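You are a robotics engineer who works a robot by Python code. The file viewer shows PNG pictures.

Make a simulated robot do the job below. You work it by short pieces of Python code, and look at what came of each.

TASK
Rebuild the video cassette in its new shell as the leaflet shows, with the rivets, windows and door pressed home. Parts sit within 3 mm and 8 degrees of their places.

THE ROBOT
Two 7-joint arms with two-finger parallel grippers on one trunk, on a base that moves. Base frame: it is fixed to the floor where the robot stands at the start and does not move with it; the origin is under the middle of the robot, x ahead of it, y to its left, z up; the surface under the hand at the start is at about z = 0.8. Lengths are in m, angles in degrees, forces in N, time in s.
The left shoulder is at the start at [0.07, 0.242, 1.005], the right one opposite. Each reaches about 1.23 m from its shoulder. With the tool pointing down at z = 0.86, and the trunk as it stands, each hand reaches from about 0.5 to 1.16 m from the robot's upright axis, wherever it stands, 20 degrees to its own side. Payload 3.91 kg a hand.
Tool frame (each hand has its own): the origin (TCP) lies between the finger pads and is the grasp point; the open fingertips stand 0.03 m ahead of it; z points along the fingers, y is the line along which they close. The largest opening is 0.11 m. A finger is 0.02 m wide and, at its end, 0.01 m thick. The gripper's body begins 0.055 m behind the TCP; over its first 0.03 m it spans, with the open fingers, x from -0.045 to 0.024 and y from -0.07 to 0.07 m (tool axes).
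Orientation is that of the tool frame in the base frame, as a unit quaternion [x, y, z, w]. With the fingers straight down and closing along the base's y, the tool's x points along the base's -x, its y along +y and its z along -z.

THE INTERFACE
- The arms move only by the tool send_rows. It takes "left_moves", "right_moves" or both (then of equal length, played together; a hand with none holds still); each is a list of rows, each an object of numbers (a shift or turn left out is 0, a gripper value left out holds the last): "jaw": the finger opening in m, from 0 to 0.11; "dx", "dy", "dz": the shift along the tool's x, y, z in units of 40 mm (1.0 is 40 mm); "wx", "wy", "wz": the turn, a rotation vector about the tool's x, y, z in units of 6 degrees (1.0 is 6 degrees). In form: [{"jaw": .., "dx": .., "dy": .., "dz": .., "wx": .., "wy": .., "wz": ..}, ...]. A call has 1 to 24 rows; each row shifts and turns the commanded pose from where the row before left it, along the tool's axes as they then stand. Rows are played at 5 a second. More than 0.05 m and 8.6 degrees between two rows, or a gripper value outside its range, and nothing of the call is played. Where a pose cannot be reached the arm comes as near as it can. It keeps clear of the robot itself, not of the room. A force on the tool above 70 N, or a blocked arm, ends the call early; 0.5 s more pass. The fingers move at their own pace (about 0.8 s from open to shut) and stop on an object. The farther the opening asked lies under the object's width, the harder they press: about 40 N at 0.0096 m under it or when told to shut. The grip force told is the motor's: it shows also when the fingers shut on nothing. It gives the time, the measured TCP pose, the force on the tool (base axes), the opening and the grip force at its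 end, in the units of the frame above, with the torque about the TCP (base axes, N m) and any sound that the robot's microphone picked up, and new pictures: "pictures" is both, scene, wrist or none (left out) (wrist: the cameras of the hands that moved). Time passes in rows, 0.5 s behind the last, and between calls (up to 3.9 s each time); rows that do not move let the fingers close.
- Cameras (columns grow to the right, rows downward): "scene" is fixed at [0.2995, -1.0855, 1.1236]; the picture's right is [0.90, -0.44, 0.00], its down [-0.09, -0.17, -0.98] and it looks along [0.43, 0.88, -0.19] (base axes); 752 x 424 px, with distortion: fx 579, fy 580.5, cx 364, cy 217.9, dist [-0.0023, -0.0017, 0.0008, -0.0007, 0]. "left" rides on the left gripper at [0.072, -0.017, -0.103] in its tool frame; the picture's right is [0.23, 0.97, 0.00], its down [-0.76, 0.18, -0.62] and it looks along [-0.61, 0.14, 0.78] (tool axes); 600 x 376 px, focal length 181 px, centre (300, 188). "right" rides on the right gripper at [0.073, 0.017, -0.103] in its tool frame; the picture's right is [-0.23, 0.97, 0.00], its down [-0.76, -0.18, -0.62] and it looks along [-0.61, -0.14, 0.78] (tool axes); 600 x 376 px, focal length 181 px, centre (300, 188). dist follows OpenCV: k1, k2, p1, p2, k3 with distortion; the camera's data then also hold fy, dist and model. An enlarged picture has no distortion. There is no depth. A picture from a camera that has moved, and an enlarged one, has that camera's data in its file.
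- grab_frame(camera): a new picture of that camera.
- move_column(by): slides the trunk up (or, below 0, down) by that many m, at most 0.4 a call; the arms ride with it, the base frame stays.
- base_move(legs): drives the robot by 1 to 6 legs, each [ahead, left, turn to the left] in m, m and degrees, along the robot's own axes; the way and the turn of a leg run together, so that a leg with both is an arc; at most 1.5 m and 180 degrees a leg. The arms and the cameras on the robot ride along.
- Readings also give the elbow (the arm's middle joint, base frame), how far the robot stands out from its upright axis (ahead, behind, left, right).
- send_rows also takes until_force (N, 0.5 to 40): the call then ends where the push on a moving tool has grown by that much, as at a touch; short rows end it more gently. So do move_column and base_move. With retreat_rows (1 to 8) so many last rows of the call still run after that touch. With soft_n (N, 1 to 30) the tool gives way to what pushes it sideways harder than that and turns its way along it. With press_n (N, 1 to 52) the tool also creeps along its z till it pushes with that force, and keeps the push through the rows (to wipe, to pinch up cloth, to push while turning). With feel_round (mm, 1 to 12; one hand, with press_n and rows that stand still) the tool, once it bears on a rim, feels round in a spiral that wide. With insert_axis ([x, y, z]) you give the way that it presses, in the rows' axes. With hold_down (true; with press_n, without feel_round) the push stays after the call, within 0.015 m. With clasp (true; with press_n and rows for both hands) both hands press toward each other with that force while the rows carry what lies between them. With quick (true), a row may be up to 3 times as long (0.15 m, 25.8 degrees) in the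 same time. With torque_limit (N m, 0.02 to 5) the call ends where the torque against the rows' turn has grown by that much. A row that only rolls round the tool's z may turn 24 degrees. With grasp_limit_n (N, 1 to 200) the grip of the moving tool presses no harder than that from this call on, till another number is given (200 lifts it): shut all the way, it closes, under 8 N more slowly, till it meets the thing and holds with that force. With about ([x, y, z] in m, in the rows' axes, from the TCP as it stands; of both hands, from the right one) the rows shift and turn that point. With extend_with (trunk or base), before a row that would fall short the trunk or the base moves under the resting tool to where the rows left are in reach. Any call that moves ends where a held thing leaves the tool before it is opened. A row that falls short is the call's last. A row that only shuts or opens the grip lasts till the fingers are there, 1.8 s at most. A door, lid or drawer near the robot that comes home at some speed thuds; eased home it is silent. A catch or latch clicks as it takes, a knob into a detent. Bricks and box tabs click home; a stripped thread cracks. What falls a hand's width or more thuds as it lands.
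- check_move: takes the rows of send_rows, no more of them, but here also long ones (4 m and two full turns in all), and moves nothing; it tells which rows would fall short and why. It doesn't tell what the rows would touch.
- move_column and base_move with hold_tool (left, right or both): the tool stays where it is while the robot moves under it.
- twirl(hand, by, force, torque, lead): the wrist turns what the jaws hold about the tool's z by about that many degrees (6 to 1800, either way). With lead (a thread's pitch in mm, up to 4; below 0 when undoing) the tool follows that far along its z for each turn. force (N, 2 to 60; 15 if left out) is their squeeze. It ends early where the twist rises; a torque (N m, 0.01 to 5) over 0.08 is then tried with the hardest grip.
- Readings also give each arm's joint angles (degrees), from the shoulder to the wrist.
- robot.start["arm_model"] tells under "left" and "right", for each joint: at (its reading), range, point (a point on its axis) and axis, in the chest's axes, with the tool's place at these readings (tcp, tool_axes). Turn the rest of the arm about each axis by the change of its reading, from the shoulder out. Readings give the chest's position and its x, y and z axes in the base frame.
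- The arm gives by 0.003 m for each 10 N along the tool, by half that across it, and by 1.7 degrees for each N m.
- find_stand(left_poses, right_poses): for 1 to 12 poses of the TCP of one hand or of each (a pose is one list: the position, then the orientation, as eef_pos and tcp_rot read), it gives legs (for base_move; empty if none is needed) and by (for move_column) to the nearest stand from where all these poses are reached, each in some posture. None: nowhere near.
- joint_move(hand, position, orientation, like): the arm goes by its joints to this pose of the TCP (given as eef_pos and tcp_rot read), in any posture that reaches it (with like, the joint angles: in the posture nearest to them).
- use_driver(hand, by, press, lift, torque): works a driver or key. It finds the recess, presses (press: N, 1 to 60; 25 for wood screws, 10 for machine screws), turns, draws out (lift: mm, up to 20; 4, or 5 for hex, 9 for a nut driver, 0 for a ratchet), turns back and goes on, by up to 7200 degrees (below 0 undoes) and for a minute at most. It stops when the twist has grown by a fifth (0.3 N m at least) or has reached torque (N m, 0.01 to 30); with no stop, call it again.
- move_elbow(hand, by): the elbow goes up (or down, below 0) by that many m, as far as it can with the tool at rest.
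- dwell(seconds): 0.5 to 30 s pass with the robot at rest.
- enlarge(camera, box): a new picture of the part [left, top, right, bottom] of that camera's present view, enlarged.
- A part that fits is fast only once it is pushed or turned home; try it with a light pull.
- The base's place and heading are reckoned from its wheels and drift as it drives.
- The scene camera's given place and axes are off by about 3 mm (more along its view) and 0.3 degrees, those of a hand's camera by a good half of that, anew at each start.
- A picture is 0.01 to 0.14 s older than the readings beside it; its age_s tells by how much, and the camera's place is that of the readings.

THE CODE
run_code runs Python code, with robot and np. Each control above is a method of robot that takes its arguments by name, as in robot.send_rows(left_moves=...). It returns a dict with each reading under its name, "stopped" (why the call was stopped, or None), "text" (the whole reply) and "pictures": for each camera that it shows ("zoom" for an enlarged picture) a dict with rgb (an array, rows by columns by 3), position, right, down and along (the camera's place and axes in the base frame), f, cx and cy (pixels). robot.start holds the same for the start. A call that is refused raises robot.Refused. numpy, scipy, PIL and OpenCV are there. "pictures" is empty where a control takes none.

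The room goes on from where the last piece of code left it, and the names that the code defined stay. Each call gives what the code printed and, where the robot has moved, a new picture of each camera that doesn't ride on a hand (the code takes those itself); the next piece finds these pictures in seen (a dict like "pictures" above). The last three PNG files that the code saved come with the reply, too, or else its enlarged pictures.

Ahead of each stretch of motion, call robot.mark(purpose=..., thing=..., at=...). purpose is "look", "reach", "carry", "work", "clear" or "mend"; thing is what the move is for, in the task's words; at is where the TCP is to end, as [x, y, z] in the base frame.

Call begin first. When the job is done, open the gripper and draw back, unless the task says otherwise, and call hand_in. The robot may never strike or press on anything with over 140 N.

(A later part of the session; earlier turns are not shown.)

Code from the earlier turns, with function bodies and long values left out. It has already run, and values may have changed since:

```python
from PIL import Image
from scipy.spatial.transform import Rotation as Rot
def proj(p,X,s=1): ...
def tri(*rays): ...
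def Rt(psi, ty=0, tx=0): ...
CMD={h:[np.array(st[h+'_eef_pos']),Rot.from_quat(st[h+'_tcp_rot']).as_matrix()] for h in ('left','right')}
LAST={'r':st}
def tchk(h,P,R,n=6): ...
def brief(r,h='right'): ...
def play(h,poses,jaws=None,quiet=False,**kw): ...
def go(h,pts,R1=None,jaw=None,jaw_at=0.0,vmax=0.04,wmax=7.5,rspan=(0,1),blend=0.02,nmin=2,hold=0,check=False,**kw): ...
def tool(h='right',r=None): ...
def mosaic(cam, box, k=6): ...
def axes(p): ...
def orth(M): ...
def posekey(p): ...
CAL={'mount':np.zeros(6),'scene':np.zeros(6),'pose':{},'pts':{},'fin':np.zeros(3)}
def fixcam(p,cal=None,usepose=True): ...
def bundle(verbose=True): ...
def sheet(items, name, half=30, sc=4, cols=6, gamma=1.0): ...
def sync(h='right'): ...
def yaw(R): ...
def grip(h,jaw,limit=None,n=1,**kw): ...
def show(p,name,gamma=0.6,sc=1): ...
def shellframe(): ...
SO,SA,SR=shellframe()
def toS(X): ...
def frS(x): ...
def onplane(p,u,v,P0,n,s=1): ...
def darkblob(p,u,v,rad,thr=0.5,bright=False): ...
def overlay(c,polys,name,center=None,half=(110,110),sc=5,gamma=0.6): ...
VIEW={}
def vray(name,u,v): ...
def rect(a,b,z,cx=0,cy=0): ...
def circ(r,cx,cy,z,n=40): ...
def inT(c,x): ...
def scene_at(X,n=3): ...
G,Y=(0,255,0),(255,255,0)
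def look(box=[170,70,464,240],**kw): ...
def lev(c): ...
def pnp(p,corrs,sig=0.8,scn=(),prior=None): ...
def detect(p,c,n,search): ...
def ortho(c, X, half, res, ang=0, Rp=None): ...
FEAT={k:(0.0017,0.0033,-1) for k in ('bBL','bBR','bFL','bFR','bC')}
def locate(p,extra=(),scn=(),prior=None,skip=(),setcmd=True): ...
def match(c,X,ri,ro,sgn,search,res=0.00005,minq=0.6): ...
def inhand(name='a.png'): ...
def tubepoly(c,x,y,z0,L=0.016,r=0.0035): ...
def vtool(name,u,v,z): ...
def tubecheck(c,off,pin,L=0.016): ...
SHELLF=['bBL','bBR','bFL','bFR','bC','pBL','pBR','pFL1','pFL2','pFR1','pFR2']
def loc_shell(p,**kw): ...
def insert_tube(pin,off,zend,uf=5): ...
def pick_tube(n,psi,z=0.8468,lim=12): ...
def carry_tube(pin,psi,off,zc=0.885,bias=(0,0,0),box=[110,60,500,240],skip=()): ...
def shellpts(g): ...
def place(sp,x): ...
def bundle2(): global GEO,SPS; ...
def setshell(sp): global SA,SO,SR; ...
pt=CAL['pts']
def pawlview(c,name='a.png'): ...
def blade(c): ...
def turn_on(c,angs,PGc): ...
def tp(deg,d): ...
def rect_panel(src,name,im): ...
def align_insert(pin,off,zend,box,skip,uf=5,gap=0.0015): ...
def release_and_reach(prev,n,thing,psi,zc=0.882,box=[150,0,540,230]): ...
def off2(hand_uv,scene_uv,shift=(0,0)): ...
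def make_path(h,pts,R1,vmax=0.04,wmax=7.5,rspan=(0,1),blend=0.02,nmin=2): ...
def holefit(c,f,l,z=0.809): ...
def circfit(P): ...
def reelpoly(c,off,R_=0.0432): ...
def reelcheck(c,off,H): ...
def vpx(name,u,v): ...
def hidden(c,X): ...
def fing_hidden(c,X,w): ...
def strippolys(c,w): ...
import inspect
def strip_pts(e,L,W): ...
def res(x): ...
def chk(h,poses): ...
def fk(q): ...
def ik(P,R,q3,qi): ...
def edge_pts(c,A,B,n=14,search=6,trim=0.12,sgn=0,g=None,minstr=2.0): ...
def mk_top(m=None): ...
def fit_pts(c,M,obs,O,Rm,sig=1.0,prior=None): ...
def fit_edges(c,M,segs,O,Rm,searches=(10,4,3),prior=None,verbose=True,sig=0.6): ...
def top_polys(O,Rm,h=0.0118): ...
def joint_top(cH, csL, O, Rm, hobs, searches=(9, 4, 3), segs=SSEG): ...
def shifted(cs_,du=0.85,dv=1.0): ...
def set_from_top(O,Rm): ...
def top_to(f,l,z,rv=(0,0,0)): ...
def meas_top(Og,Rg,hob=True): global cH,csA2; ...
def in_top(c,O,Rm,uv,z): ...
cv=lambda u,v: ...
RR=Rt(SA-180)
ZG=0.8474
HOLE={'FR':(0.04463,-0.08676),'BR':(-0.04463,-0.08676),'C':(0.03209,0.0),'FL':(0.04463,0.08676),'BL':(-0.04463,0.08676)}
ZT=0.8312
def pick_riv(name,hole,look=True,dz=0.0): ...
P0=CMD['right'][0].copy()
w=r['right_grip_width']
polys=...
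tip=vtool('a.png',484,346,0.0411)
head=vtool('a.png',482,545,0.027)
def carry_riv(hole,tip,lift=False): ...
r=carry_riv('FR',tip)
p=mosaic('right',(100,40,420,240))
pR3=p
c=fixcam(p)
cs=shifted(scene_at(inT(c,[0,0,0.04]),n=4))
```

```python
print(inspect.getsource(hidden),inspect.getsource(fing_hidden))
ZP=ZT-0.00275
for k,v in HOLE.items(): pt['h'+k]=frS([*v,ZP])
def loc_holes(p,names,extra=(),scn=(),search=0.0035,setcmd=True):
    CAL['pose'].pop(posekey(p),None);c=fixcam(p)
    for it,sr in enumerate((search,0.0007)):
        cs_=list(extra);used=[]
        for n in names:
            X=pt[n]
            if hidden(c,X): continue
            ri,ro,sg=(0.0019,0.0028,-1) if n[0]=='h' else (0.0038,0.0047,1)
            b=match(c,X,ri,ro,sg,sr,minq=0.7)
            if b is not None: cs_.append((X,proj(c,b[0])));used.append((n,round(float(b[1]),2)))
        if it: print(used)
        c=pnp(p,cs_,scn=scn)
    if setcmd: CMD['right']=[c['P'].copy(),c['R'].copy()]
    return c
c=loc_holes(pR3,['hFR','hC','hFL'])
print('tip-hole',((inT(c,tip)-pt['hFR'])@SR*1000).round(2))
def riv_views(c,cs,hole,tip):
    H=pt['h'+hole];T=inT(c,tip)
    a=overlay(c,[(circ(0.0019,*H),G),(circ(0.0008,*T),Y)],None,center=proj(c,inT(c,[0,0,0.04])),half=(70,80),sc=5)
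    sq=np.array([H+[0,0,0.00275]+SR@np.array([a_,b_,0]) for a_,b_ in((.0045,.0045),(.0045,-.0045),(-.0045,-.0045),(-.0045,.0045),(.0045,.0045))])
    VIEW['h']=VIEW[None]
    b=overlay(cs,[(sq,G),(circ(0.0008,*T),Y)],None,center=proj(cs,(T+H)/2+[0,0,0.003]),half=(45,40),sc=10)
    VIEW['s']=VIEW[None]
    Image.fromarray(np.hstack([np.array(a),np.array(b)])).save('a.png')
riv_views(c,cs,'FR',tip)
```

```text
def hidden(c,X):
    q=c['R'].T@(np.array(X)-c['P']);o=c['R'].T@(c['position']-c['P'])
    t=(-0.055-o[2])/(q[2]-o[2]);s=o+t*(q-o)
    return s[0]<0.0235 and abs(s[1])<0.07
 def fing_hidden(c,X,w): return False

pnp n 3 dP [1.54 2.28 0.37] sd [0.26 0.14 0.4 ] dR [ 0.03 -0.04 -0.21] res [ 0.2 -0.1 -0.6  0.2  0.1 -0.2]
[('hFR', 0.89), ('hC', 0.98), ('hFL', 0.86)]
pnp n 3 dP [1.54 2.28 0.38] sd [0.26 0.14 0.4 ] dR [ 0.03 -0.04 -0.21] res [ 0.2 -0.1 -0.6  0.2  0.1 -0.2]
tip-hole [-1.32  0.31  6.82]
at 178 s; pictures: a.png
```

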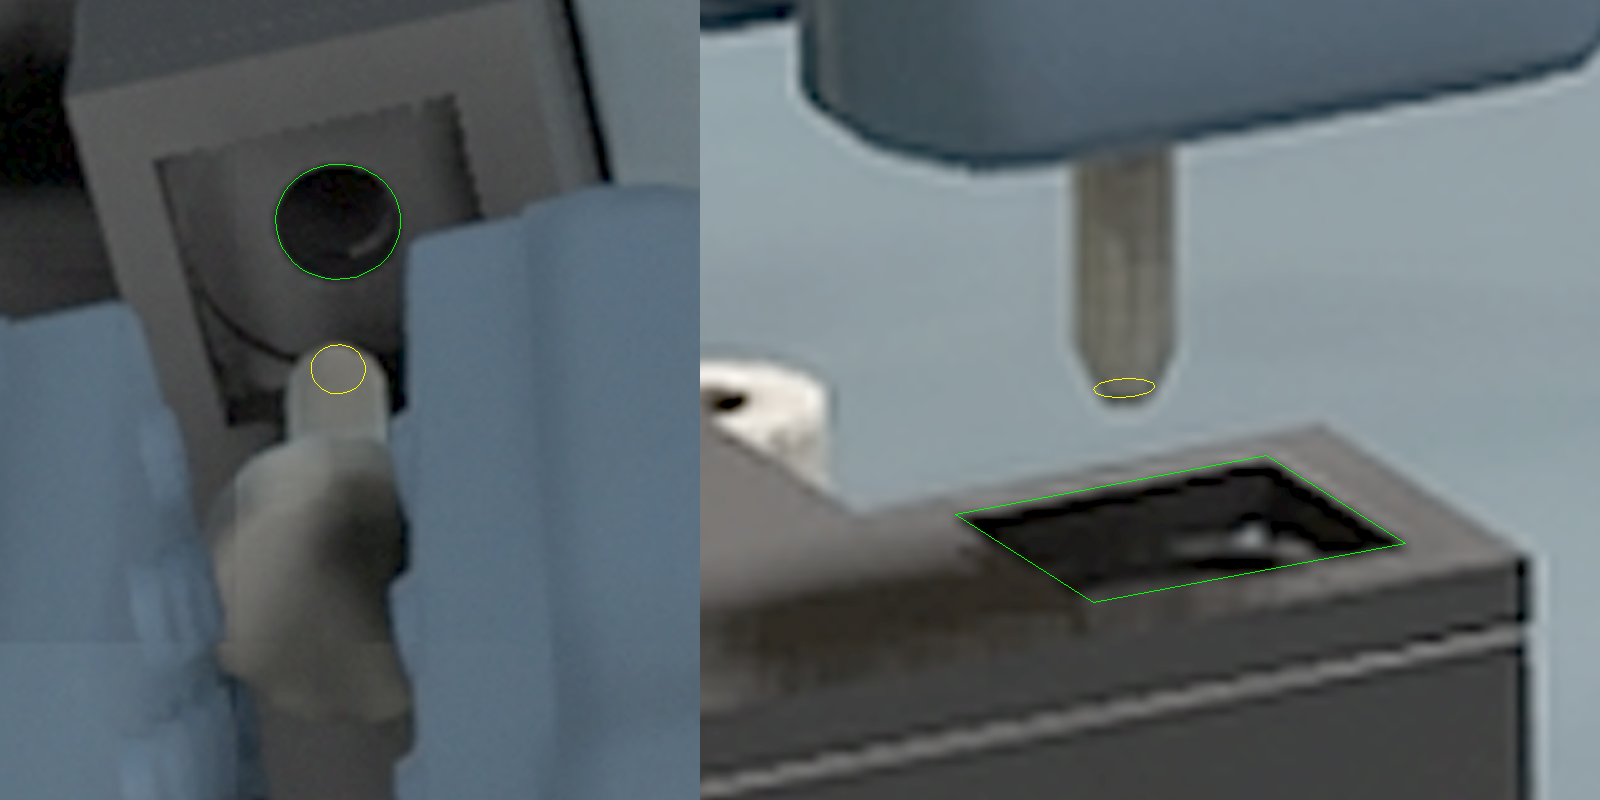

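```python
def insert_riv(hole,tip,over=0.15,zend=0.8628,uf=3.5):
    P0,R_=CMD['right'][0].copy(),CMD['right'][1].copy()
    H=pt['h'+hole];T=P0+R_@tip
    e=H-T;e[2]=0;e=e*(1+over)
    base=T+e-RR@tip;base[2]=0
    zc=ZP+tip[2]   # TCP height when the tip is at the pocket floor
    zs=[z for z in (zc+0.0035,zc+0.002,zc+0.0008,zc-0.0005,zc-0.002,zc-0.0035,zc-0.005) if zend+0.0006<z<P0[2]-0.0005]+[zend,zend]
    return play('right',[(base+[0,0,z],RR) for z in zs],until_force=uf)
r=insert_riv('FR',tip)
p=mosaic('right',(100,40,420,240));pR4=p
c=loc_holes(p,['hC','hFL'],setcmd=False)
print('tip-hole',((inT(c,tip)-pt['hFR'])@SR*1000).round(2),c['P'])
cs=shifted(scene_at(inT(c,[0,0,0.035]),n=4))
riv_views(c,cs,'FR',tip)
```

```text
t 179.5 stopped None pos [ 0.5679 -0.2197  0.8632] err mm [ 0.2 -0.5  0.4] rot err [-0.03  0.46  0.1 ] F [0.2, 0.0, -0.3] w 0.006 gf 29.6
   joints [106.1, 58.2, -100.8, 132.0, -81.9, 86.7, 66.3] elbow [0.3729, -0.6823, 1.086] chest [0.0094, -0.0013, 1.0036]
   >> right joints allow a turn about the tool's z of [100.0, -230.0]
   >> right joints allow a turn about the tool's z of [100.0, -230.0]
pnp n 2 dP [ 0.67  1.9  -0.18] sd [0.41 0.29 0.49] dR [-0.12 -0.02 -0.15] res [-0.4  0.2  0.2 -0.3]
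[('hC', 0.99), ('hFL', 0.76)]
pnp n 2 dP [ 0.68  1.9  -0.18] sd [0.41 0.29 0.49] dR [-0.12 -0.02 -0.15] res [-0.4  0.2  0.2 -0.3]
tip-hole [ 0.31 -0.16 -6.79] [ 0.568  -0.2193  0.8628]
at 180 s; pictures: scene, a.png
```

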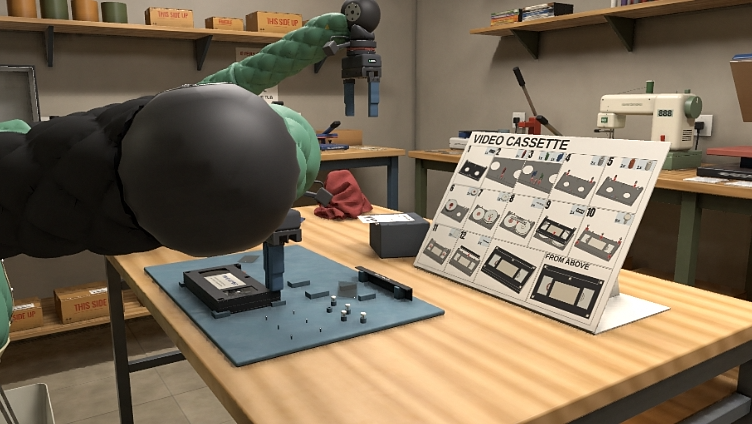

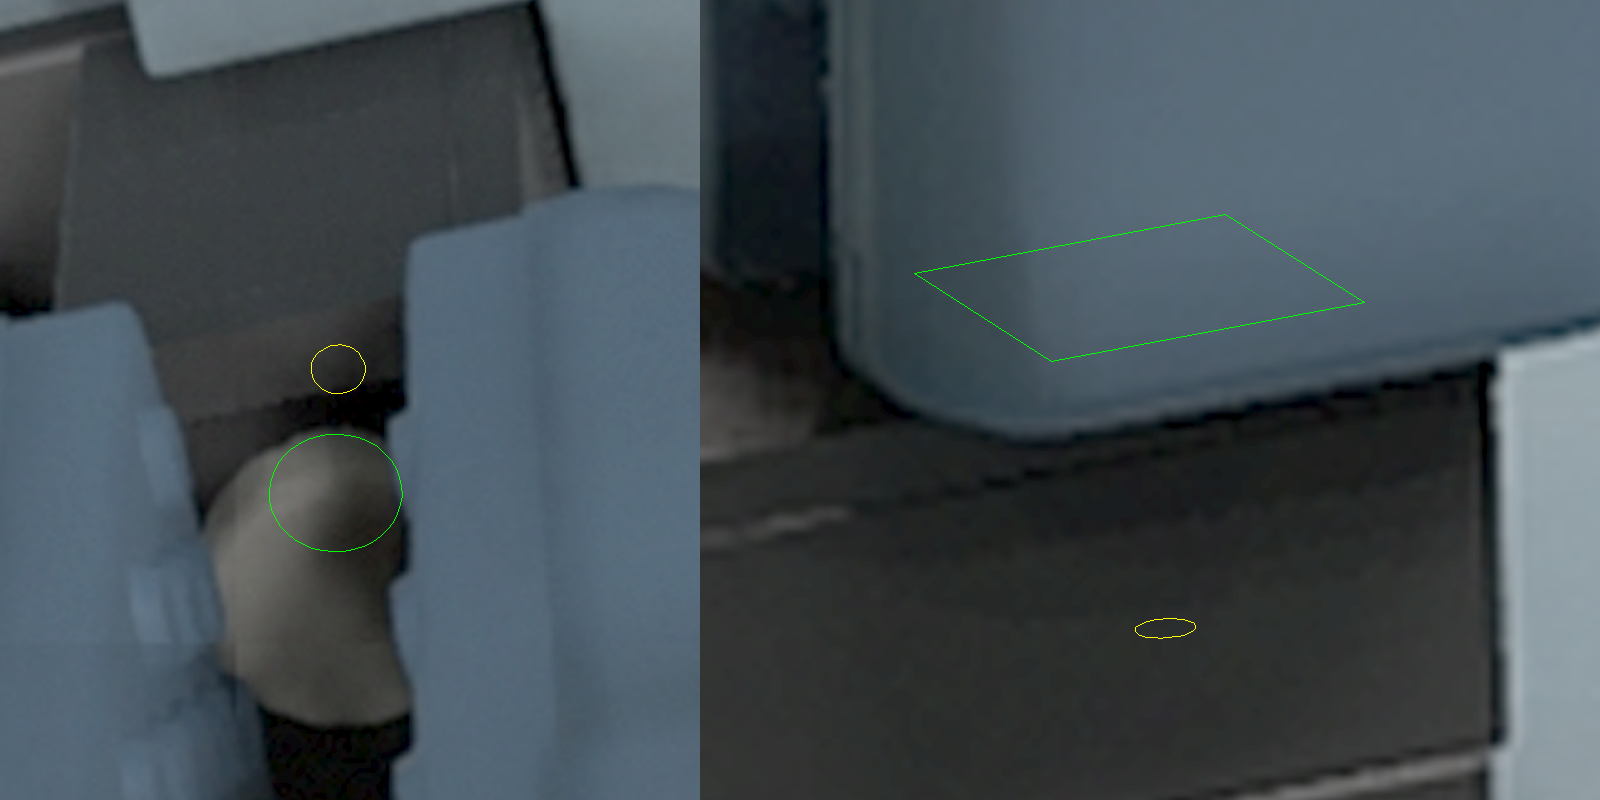

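```python
CMD['right']=[c['P'].copy(),c['R'].copy()]
P0,R_=CMD['right'][0].copy(),CMD['right'][1].copy()
robot.mark(purpose='clear',thing='rivet',at=(P0+[0,0,0.006]).round(4).tolist())
r=play('right',[(P0,R_),(P0,R_),(P0+[0,0,0.002],R_),(P0+[0,0,0.006],R_)],[0.011,0.013,0.013,0.013],grasp_limit_n=200)
print([l for l in r['text'].split('\n') if 'sound' in l or 'heard' in l or 'click' in l])
p=mosaic('right',(100,40,420,240));pR5=p
c=loc_holes(p,['hC','hFL'],setcmd=False)
cs=shifted(scene_at(inT(c,[0,0,0.035]),n=4))
H=pt['hFR']
overlay(c,[(circ(0.004,H[0],H[1],ZT),G)],'a.png',center=proj(c,inT(c,[0,0,0.036])),half=(90,90),sc=5)
overlay(cs,[(circ(0.004,H[0],H[1],ZT),G)],'b.png',center=proj(cs,H+[0,0,0.006]),half=(60,45),sc=9)
```

```text
t 181.2 stopped None pos [ 0.5665 -0.2202  0.8688] err mm [-1.5 -0.9  0. ] rot err [-0.05 -0.09  0.04] F [-0.3, 0.1, -0.7] w 0.0131 gf 0.1
   joints [106.4, 58.3, -100.4, 132.1, -81.6, 87.1, 66.3] elbow [0.374, -0.6847, 1.0872] chest [0.0094, -0.0014, 1.0036]
   >> right joints allow a turn about the tool's z of [100.0, -230.0]
   >> right joints allow a turn about the tool's z of [100.0, -230.0]
[]
pnp n 2 dP [ 0.59  1.9  -0.02] sd [0.4  0.29 0.49] dR [-0.06 -0.02 -0.12] res [-0.4  0.1  0.1 -0.2]
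[('hC', 0.99), ('hFL', 0.8)]
pnp n 2 dP [ 0.59  1.9  -0.02] sd [0.4  0.29 0.49] dR [-0.06 -0.02 -0.12] res [-0.4  0.1  0.1 -0.2]
at 181 s; pictures: scene, a.png, b.png
```

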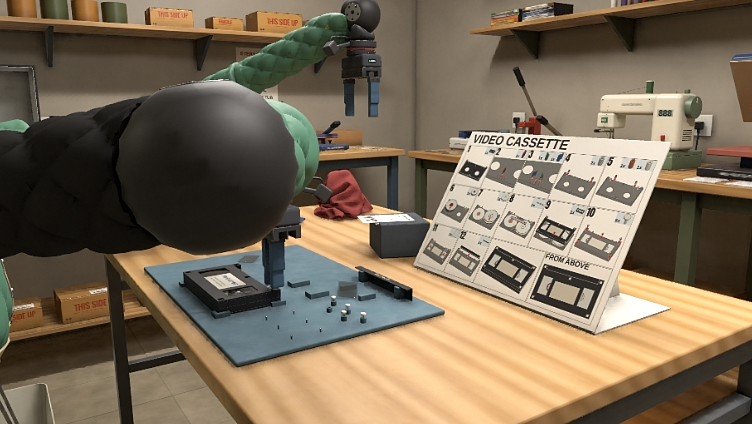

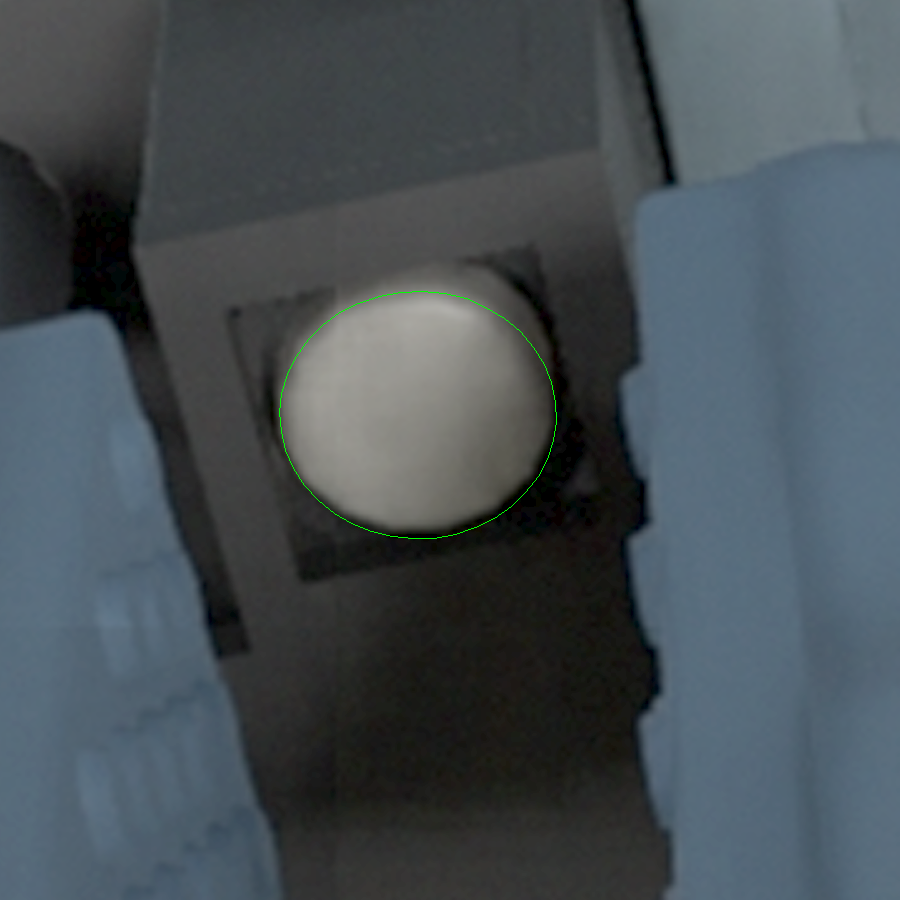

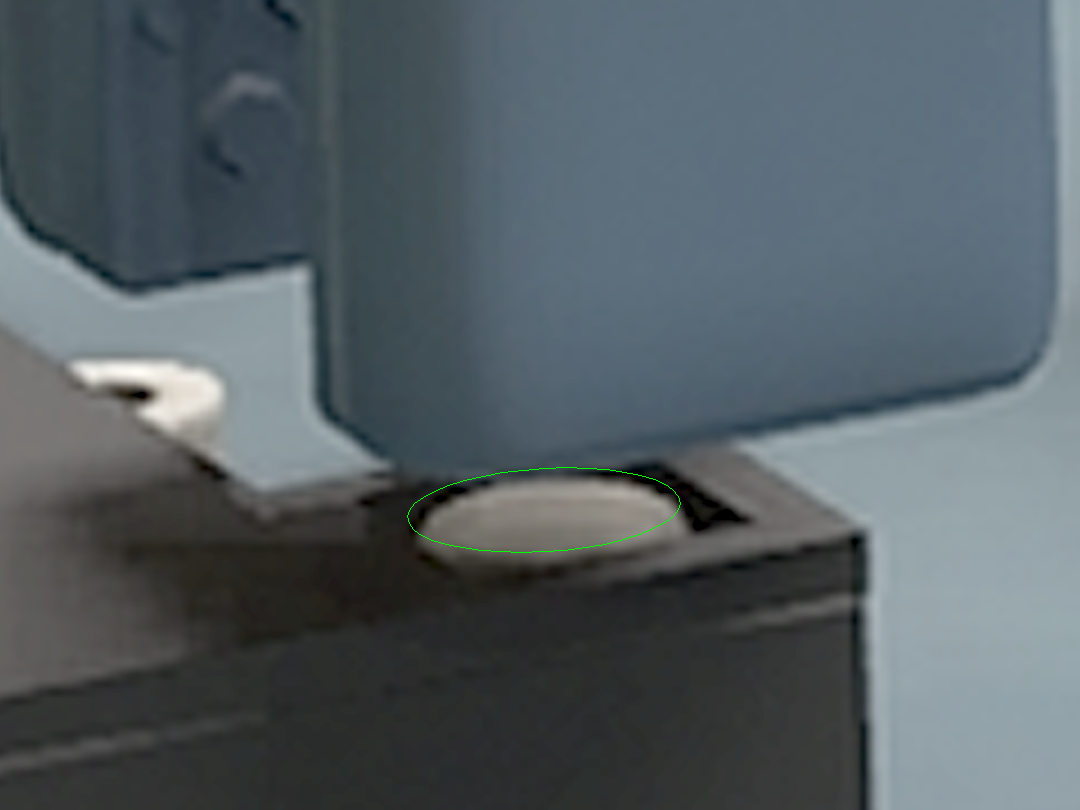

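```python
CMD['right']=[c['P'].copy(),c['R'].copy()]
H=pt['hFR'];Pp=np.array([H[0],H[1],ZT+0.031])
robot.mark(purpose='work',thing='rivet',at=Pp.round(4).tolist())
r=play('right',[(Pp+[0,0,0.004],RR),(Pp+[0,0,0.002],RR)],[0.0,0.0],quiet=True)
r=play('right',[(Pp+[0,0,z],RR) for z in (0,-0.002,-0.004,-0.006,-0.008,-0.0095,-0.011)],until_force=25)
print(r['text'][r['text'].find('right_eef'):])
cs=shifted(scene_at(H,n=2))
overlay(cs,[(circ(0.004,H[0],H[1],ZT),G)],'b.png',center=proj(cs,H+[0,0,0.006]),half=(90,60),sc=5)
```

```text
t 184.1 stopped stopped in row 7 (right hand): the force on the tool changed by as much as was asked; the commanded pose now lies on the row's line, as far along as the tool got pos [ 0.5692 -0.2184  0.8625] err mm [0. 0. 0.] rot err [-0.13  0.22  0.1 ] F [0.7, 0.7, 3.2] w 0.0 gf 29.6
   joints [105.5, 58.2, -100.3, 131.9, -82.3, 86.8, 66.4] elbow [0.3804, -0.6808, 1.0827] chest [0.0093, -0.0013, 1.0034]
   >> right joints allow a turn about the tool's z of [100.0, -230.0]
   >> right joints allow a turn about the tool's z of [100.0, -230.0]
right_eef_pos: [0.5692, -0.2184, 0.8625]
right_tcp_rot: [0.998, 0.056, -0.002, 0.001]
right_ft_force: [0.7, 0.7, 3.2]
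right_wrist_torque: [0.01, -0.03, -0.01]
right_grip_width: 0.0
right_gripper_force: 29.6
right_joint angles: [105.5, 58.2, -100.3, 131.9, -82.3, 86.8, 66.4]
right_elbow: [0.3804, -0.6808, 1.0827]
right joints allow a turn about the tool's z of: [100.0, -230.0]
trunk travel left (down, up): [-0.449, 0.491]
robot x, y, heading: [0.0012, -0.0006, -0.2]
stands out: [0.954, 0.27, 0.542, 0.767]
chest position: [0.0093, -0.0013, 1.0034]
chest axes: [[1.0, 0.0001, -0.0098], [-0.0001, 1.0, 0.0014], [0.0098, -0.0014, 1.0]]
stopped in row 7 (right hand): the force on the tool changed by as much as was asked; the commanded pose now lies on the row's line, as far along as the tool got
at 184 s; pictures: scene, b.png
```

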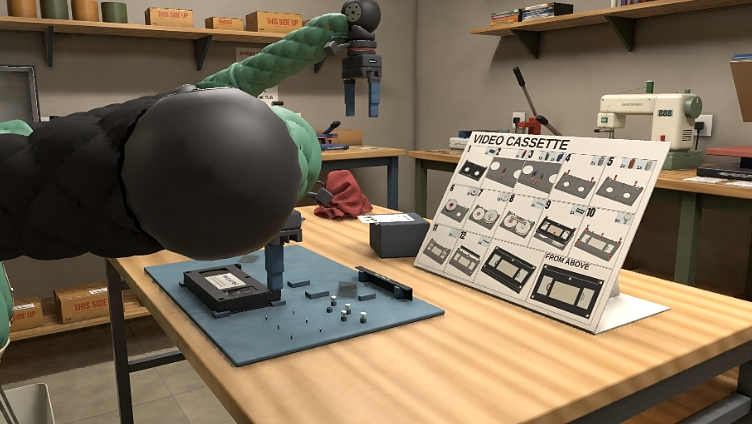

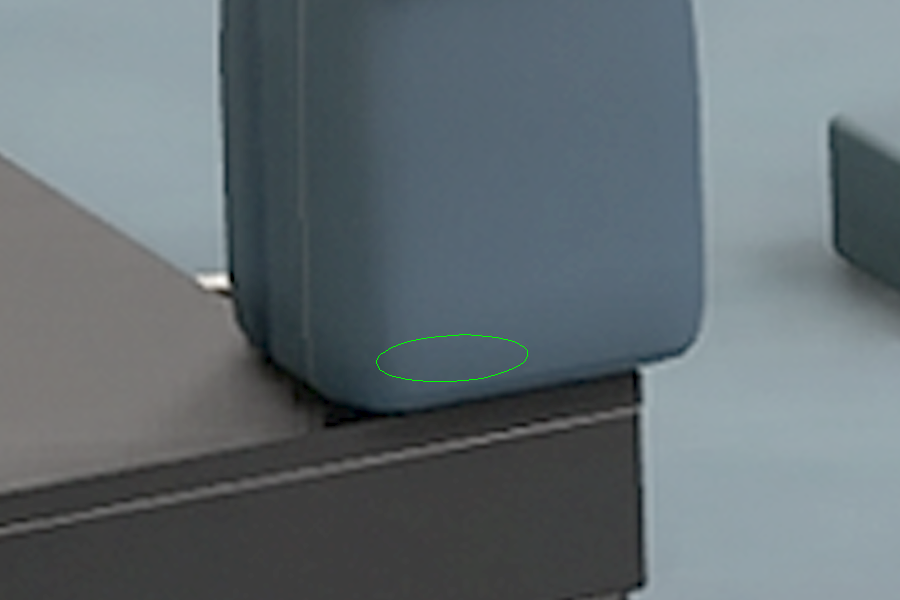

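```python
KC=np.array([0.0078,0.0083,0.0306])
RK=Rt(SA-180,ty=-14,tx=14)
print(RK[:,0],RK[:,1],RK[:,2])
CMD['right']=[np.array([H[0]+0.0003,H[1],ZT+0.0302]),RR.copy()]
from scipy.spatial.transform import Slerp
def tilt_over(hole,h=0.003,n=4,jaws=None,first=0.003):
    H=pt['h'+hole];P0,R0_=CMD['right'][0].copy(),CMD['right'][1].copy()
    K0=P0+R0_@KC;K1=np.array([H[0],H[1],ZT+h])+SR@np.array([0.0008,-0.0008,0])
    sl=Slerp([0,1],Rot.from_matrix([R0_,RK]));poses=[]
    if first: 
        K0=K0+[0,0,first];poses.append((K0-R0_@KC,R0_))
    for t in np.linspace(0,1,n+1)[1:]:
        R_=sl(t).as_matrix();poses.append((K0+(K1-K0)*t+[0,0,0.001*np.sin(np.pi*t)]-R_@KC,R_))
    poses.append(poses[-1])
    return play('right',poses,jaws)
robot.mark(purpose='work',thing='rivet',at=(np.array([H[0],H[1],ZT])-RK@KC).round(4).tolist())
r=tilt_over('FR',first=0.004,n=3)
p=mosaic('right',(100,60,420,260));pR6=p
c=loc_holes(p,['hC','hFL'],setcmd=False)
cs=shifted(scene_at(H,n=4))
K=inT(c,KC);print('K-H',((K-H)@SR*1000).round(2))
overlay(c,[(circ(0.004,H[0],H[1],ZT),G),([K],Y)],'a.png',center=proj(c,K),half=(110,100),sc=4.5)
overlay(cs,[(circ(0.004,H[0],H[1],ZT),G),([K],Y)],'b.png',center=proj(cs,H+[0,0,0.008]),half=(70,50),sc=8)
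```

```text
[ 0.9644  0.1068 -0.2419] [ 0.0486 -0.9708 -0.2347] [-0.2599  0.2146 -0.9415]
t 185.4 stopped None pos [ 0.5691 -0.2184  0.8683] err mm [0.3 0.6 1.5] rot err [ 0.19  0.21 -0.17] F [0.0, 0.1, 1.4] w 0.0 gf 30.1
   joints [101.3, 60.4, -97.1, 125.8, -65.0, 84.0, 59.3] elbow [0.3635, -0.696, 1.0563] chest [0.0094, -0.0014, 1.0036]
   >> right joints allow a turn about the tool's z of [120.0, -230.0]
   >> right joints allow a turn about the tool's z of [120.0, -230.0]
pnp n 1 dP [1.42 2.03 0.09] sd [0.68 0.66 0.58] dR [ 0.06 -0.04 -0.14] res [-0.3 -0.1]
[('hC', 0.93)]
pnp n 1 dP [1.42 2.03 0.09] sd [0.68 0.66 0.58] dR [ 0.06 -0.04 -0.14] res [-0.3 -0.1]
K-H [ 2.79 -0.55  6.93]
at 185 s; pictures: scene, a.png, b.png
```

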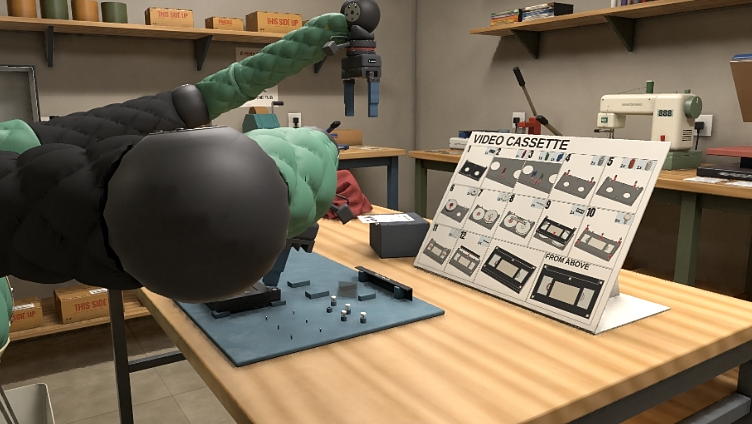

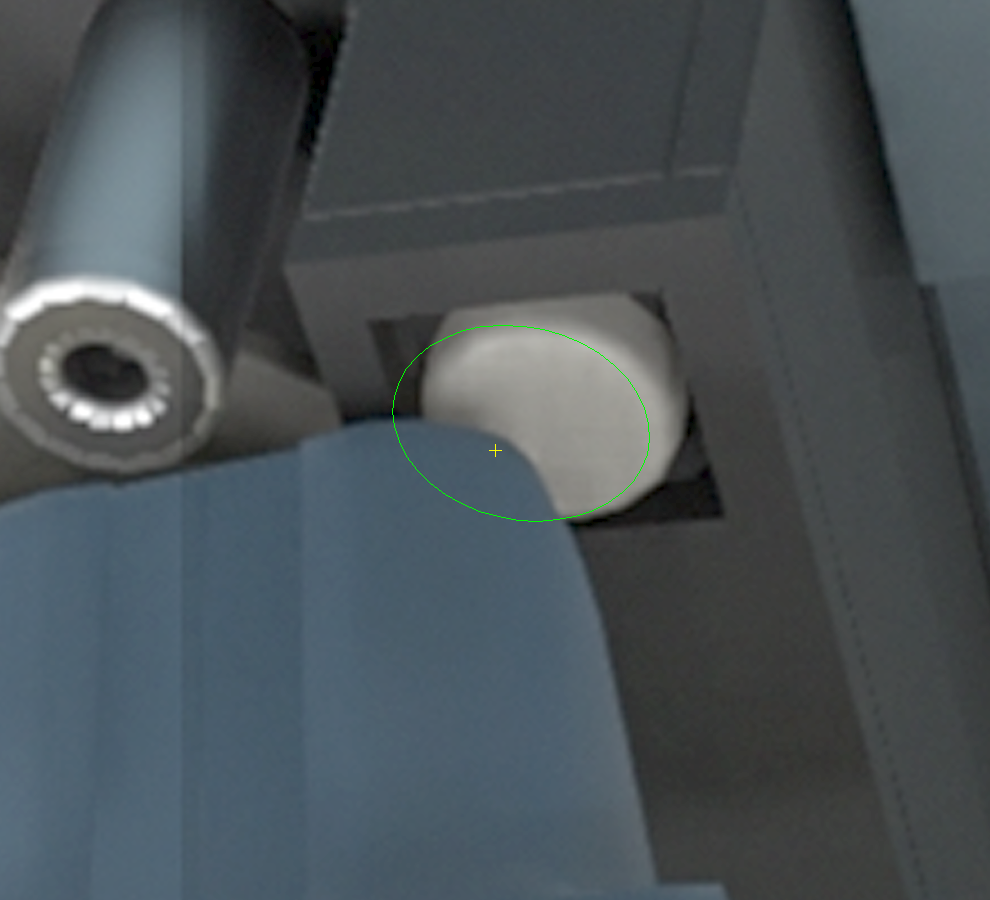

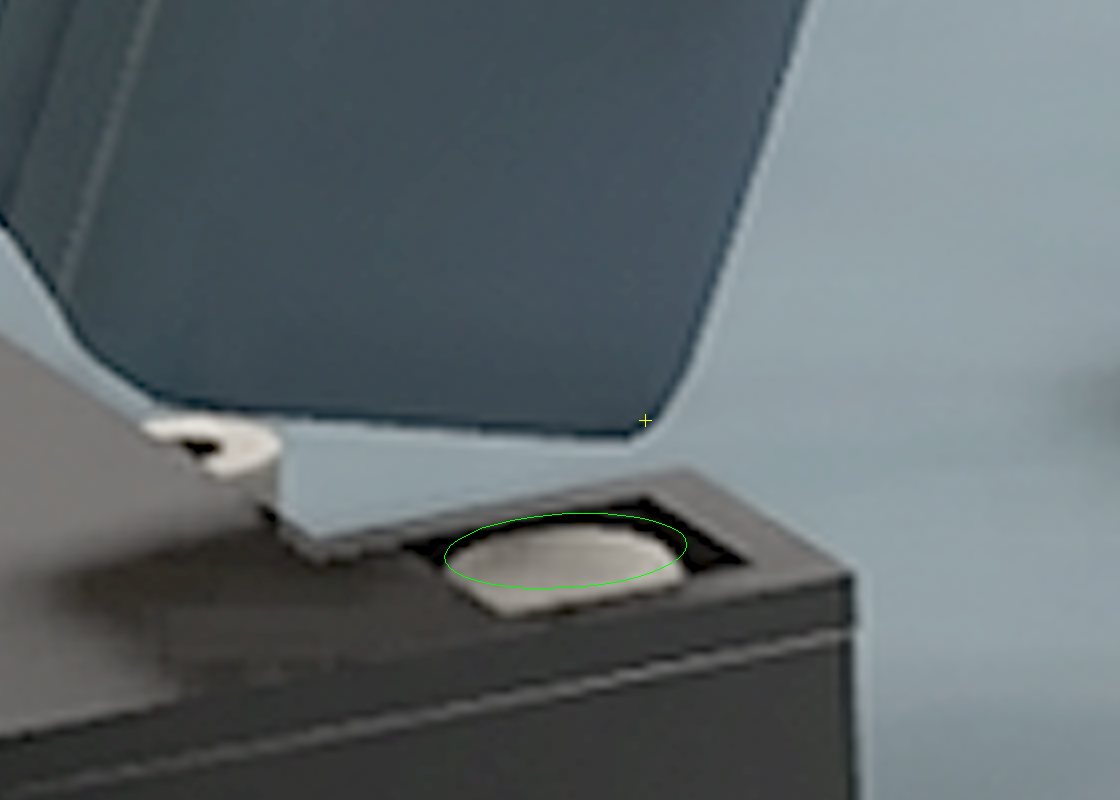

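```python
P0=CMD['right'][0].copy();d=SR@np.array([-0.0013,-0.0006,0])
zs=(-0.002,-0.004,-0.0065,-0.009,-0.0115,-0.014,-0.016,-0.018,-0.02)
r=play('right',[(P0+d+[0,0,z],RK) for z in zs],until_force=35)
print(r['text'][r['text'].find('right_eef'):])
p=mosaic('right',(200,100,400,220));c=fixcam(p)
cs=shifted(scene_at(H,n=4))
overlay(c,[],'a.png',center=proj(c,inT(c,KC)),half=(110,100),sc=4.5)
overlay(cs,[(circ(0.004,H[0],H[1],ZT),G)],'b.png',center=proj(cs,H+[0,0,0.008]),half=(70,50),sc=8)
```

```text
t 187.8 stopped stopped in row 9 (right hand): the force on the tool changed by as much as was asked; the commanded pose now lies on the row's line, as far along as the tool got pos [ 0.5683 -0.2196  0.8655] err mm [0. 0. 0.] rot err [ 0.23 -0.15  0.02] F [0.7, -1.7, 6.3] w 0.0 gf 29.9
   joints [101.0, 60.7, -97.4, 125.9, -65.6, 83.5, 58.9] elbow [0.3634, -0.6964, 1.0566] chest [0.0089, -0.0018, 1.0046]
   >> right joints allow a turn about the tool's z of [130.0, -230.0]
   >> heard snap
   >> right joints allow a turn about the tool's z of [130.0, -230.0]
right_eef_pos: [0.5683, -0.2196, 0.8655]
right_tcp_rot: [0.984, 0.04, -0.126, -0.116]
right_ft_force: [0.7, -1.7, 6.3]
right_wrist_torque: [-0.09, -0.02, 0.01]
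right_grip_width: 0.0
right_gripper_force: 29.9
right_joint angles: [101.0, 60.7, -97.4, 125.9, -65.6, 83.5, 58.9]
right_elbow: [0.3634, -0.6964, 1.0566]
right joints allow a turn about the tool's z of: [130.0, -230.0]
trunk travel left (down, up): [-0.452, 0.488]
robot x, y, heading: [0.0012, -0.0006, -0.2]
stands out: [0.954, 0.27, 0.543, 0.78]
chest position: [0.0089, -0.0018, 1.0046]
chest axes: [[1.0, 0.0, -0.0095], [0.0, 1.0, 0.0017], [0.0095, -0.0017, 1.0]]
heard: snap
stopped in row 9 (right hand): the force on the tool changed by as much as was asked; the commanded pose now lies on the row's line, as far along as the tool got
at 188 s; pictures: scene, a.png, b.png
```

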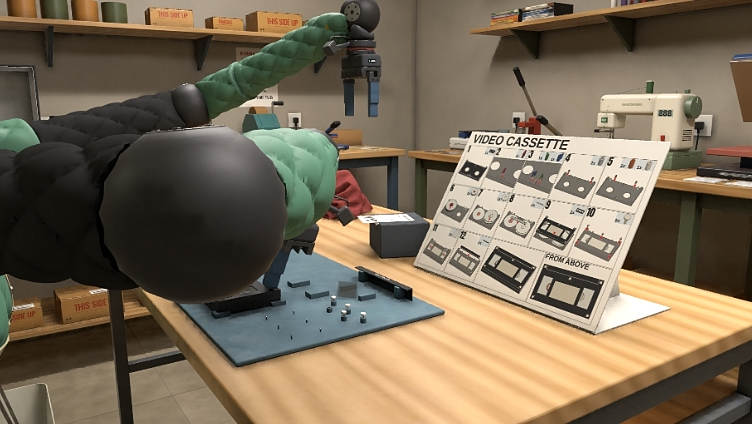

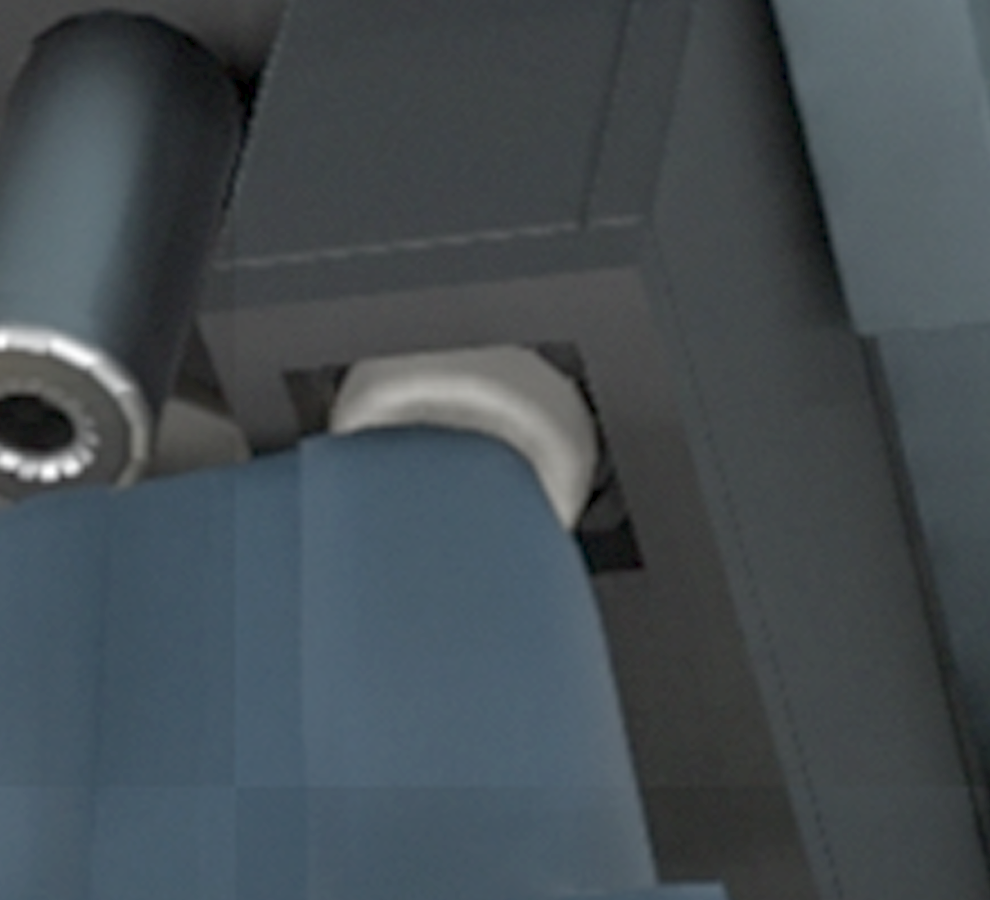

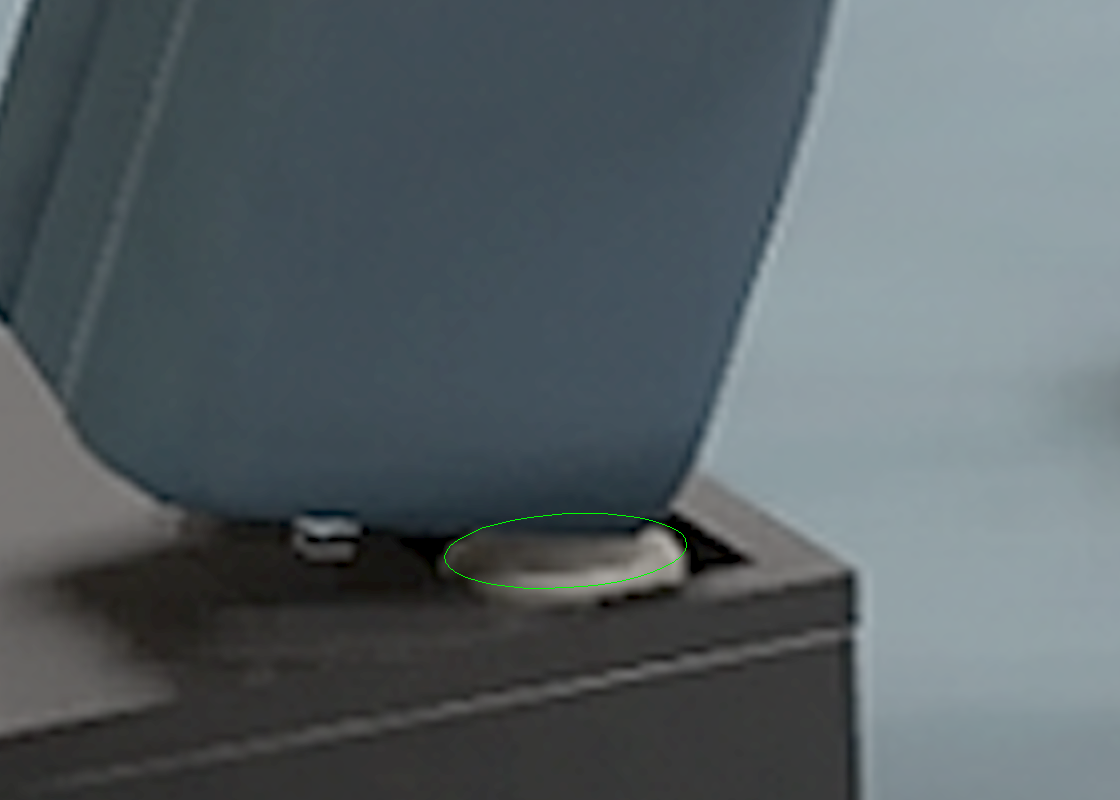

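```python
for k in 'ABCDE': pt['hold'+k]=np.array([*pt['riv'+k][:2],0.8132])
RIVLEFT=['rivB','rivC','rivD','rivE'];HOLDERS=['holdA']
def to_rivet(name,hole_from):
    H=pt['h'+hole_from]
    # the corner rests on the head: known pose
    CMD['right']=[np.array([H[0],H[1],ZT-0.0008])+SR@np.array([0.0015,-0.0006,0])-RK@KC,RK.copy()]
    P0=CMD['right'][0].copy();X=pt[name];Pg=np.array([X[0],X[1],ZG])
    robot.mark(purpose='reach',thing='rivet',at=Pg.round(4).tolist())
    d=Pg-P0;d[2]=0;u=d/np.linalg.norm(d)
    a=P0+u*0.008+[0,0,0.016];b=Pg-u*0.012+[0,0,0.028]
    r=go('right',[a,b,Pg+[0,0,0.007]],RR,jaw=0.016,jaw_at=0.1,vmax=0.03,blend=0.012,hold=1,rspan=(0.05,0.8))
    p=mosaic('right',(130,0,470,240))
    c=loc_holes(p,RIVLEFT+HOLDERS)
    print('rivet in tool',(c['R'].T@(X-c['P'])*1000).round(2))
    polys=[(circ(0.004,*pt[k]),G) for k in RIVLEFT]+[(circ(0.0017,*pt[k]),G) for k in HOLDERS]
    overlay(c,polys,'a.png',center=proj(c,X)+[0,-50],half=(480,300),sc=1.6)
    return c
c=to_rivet('rivB','FR')
```

```text
t 189.5 stopped None pos [ 0.6468 -0.2704  0.8536] err mm [-2.2 -1.  -0.8] rot err [ 0.1   0.24 -0.25] F [0.2, -0.6, 0.2] w 0.0159 gf 0.1
   joints [102.6, 59.9, -99.8, 122.2, -84.4, 87.4, 55.5] elbow [0.3658, -0.6922, 1.07] chest [0.0105, -0.0017, 1.0082]
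   >> right joints allow a turn about the tool's z of [110.0, -220.0]
   >> right joints allow a turn about the tool's z of [110.0, -220.0]
pnp n 4 dP [ 0.01  0.66 -0.09] sd [0.24 0.14 0.32] dR [ 0.11 -0.09  0.32] res [ 0.8  2.2 -1.9 -0.8 -1.  -1.3  1.7  0.4]
[('rivB', 0.77), ('rivC', 0.95), ('rivD', 0.94), ('rivE', 0.96)]
pnp n 4 dP [ 0.03  0.66 -0.09] sd [0.23 0.14 0.32] dR [ 0.1  -0.09  0.31] res [ 0.8  2.  -1.9 -0.7 -1.  -1.2  1.7  0.4]
rivet in tool [ 2.49 -1.47 32.71]
at 189 s; pictures: scene, a.png
```

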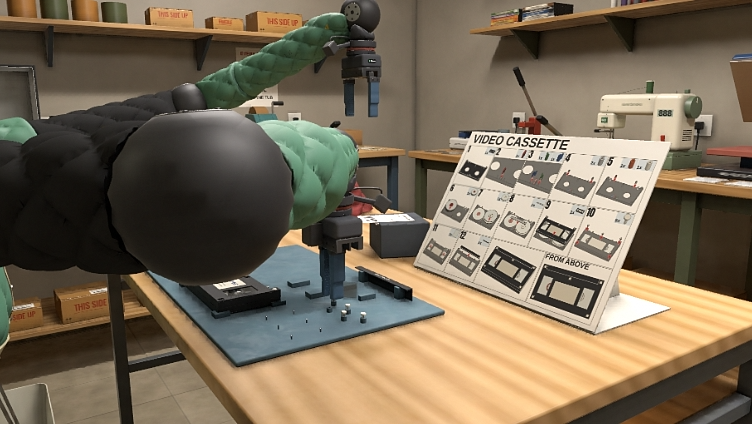

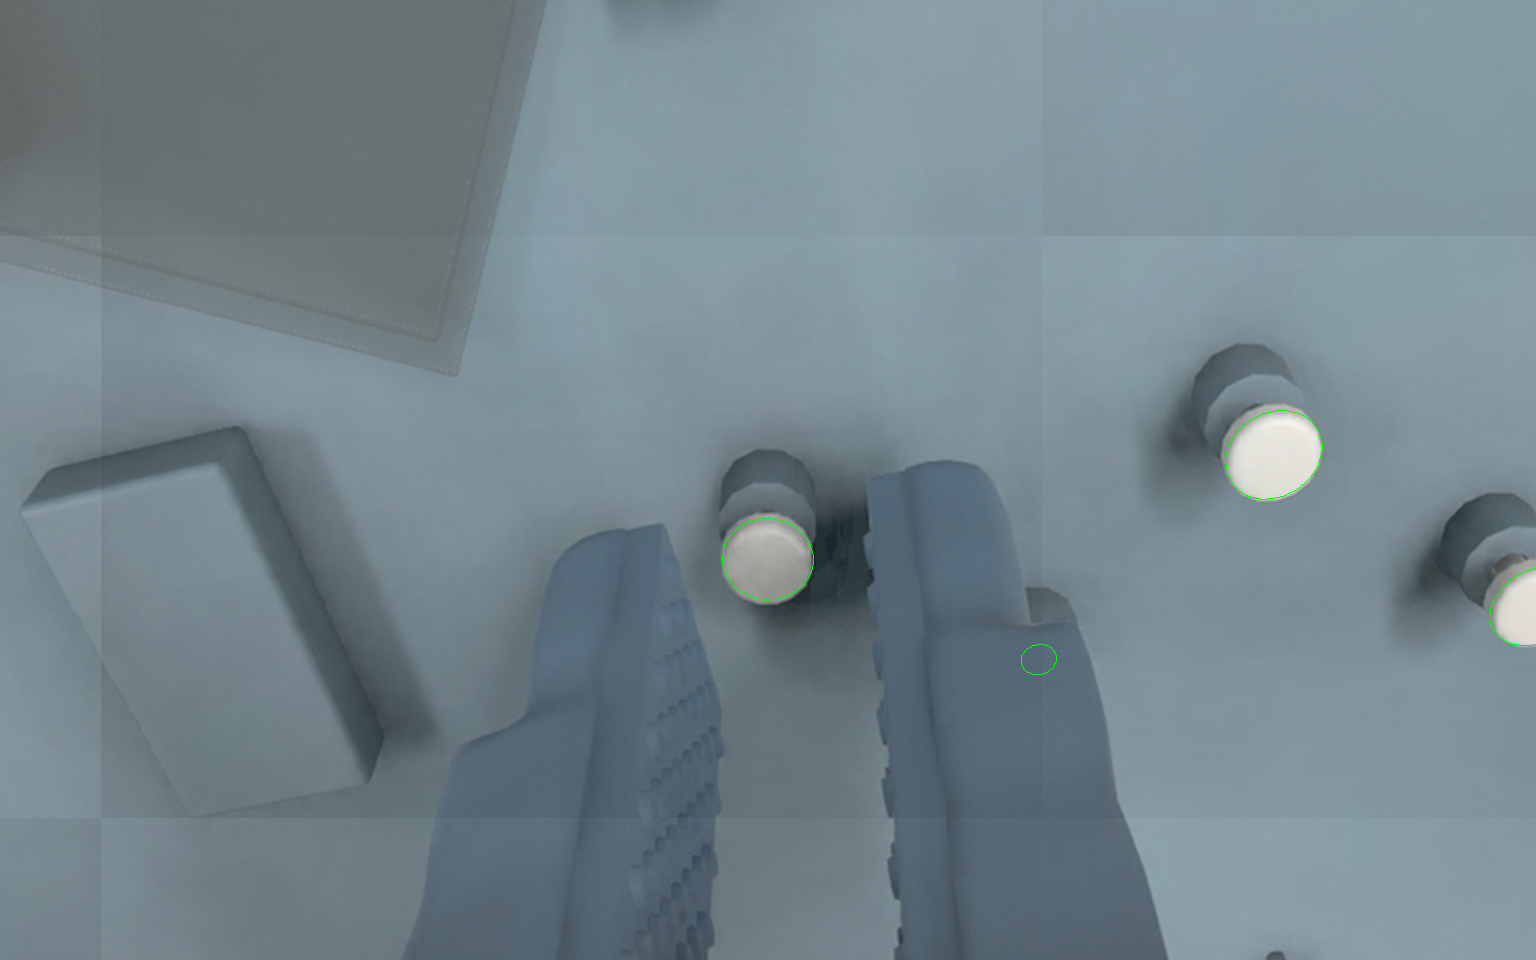

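```python
def pick_carry(name,hole):
    X=pt[name];Pg=np.array([X[0],X[1],ZG])
    r=play('right',[(Pg+[0,0,0.0035],RR),(Pg+[0,0,0.001],RR),(Pg,RR),(Pg,RR)],[0.016,0.0125,0.0115,0.0115],quiet=True)
    r=grip('right',0.003,n=2)
    if not 0.005<r['right_grip_width']<0.009: print('no grip');return None
    RIVLEFT.remove(name);HOLDERS.append('hold'+name[-1])
    tip0=np.array([0.0003,-0.0001,0.0411])
    r=carry_riv(hole,tip0,lift=True)
    return r
HLEFT=['hBL','hBR','hFL','hC'];DONE=['rivFR'];
for k,v in HOLE.items(): pt['riv'+k+'_']=frS([*v,ZT-0.0002])
DONE=['rivFR_']
def look_hover(hole,tip,box=(40,20,560,240),setcmd=True):
    global cHv,csV,pV
    pV=mosaic('right',box);cHv=loc_holes(pV,HLEFT+DONE,setcmd=setcmd)
    csV=shifted(scene_at(inT(cHv,[0,0,0.04]),n=4))
    print('tip-hole',((inT(cHv,tip)-pt['h'+hole])@SR*1000).round(2))
    show(pV,'b.png',sc=0.4)
    riv_views(cHv,csV,hole,tip)
r=pick_carry('rivB','BL')
tip=np.array([0.0003,-0.0001,0.0411])
if r: look_hover('BL',tip)
```

```text
t 191.9 stopped None pos [ 0.6497 -0.2681  0.8487] err mm [0.7 1.3 1.3] rot err [-0.14  0.45 -0.13] F [-0.7, 0.7, -0.3] w 0.0068 gf 17.8
   joints [102.1, 59.2, -100.0, 121.8, -84.8, 87.3, 55.8] elbow [0.3742, -0.6904, 1.0683] chest [0.0105, -0.0014, 1.0082]
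   >> right joints allow a turn about the tool's z of [110.0, -220.0]
   >> right_mean force [-0.4, 0.44, 0.06]
   >> right joints allow a turn about the tool's z of [110.0, -220.0]
t 196.4 stopped None pos [ 0.4627 -0.0552  0.8756] err mm [2.9 1.2 0.8] rot err [-0.25  0.44 -0.13] F [-0.8, -0.2, -0.8] w 0.0068 gf 18.4
   joints [106.1, 38.3, -96.7, 139.6, -79.4, 83.0, 93.7] elbow [0.502, -0.5493, 1.1269] chest [0.0109, 0.0002, 1.0066]
   >> right joints allow a turn about the tool's z of [80.0, -260.0]
   >> right joints allow a turn about the tool's z of [80.0, -260.0]
pnp n 1 dP [-0.44  1.03 -0.89] sd [0.48 0.77 0.72] dR [ 0.23  0.04 -0.07] res [-0.1 -0. ]
[('hBR', 0.96)]
pnp n 1 dP [-0.44  1.03 -0.89] sd [0.48 0.76 0.72] dR [ 0.23  0.04 -0.07] res [-0.1 -0. ]
tip-hole [0.88 0.42 4.07]
at 196 s; pictures: scene, b.png, a.png
```

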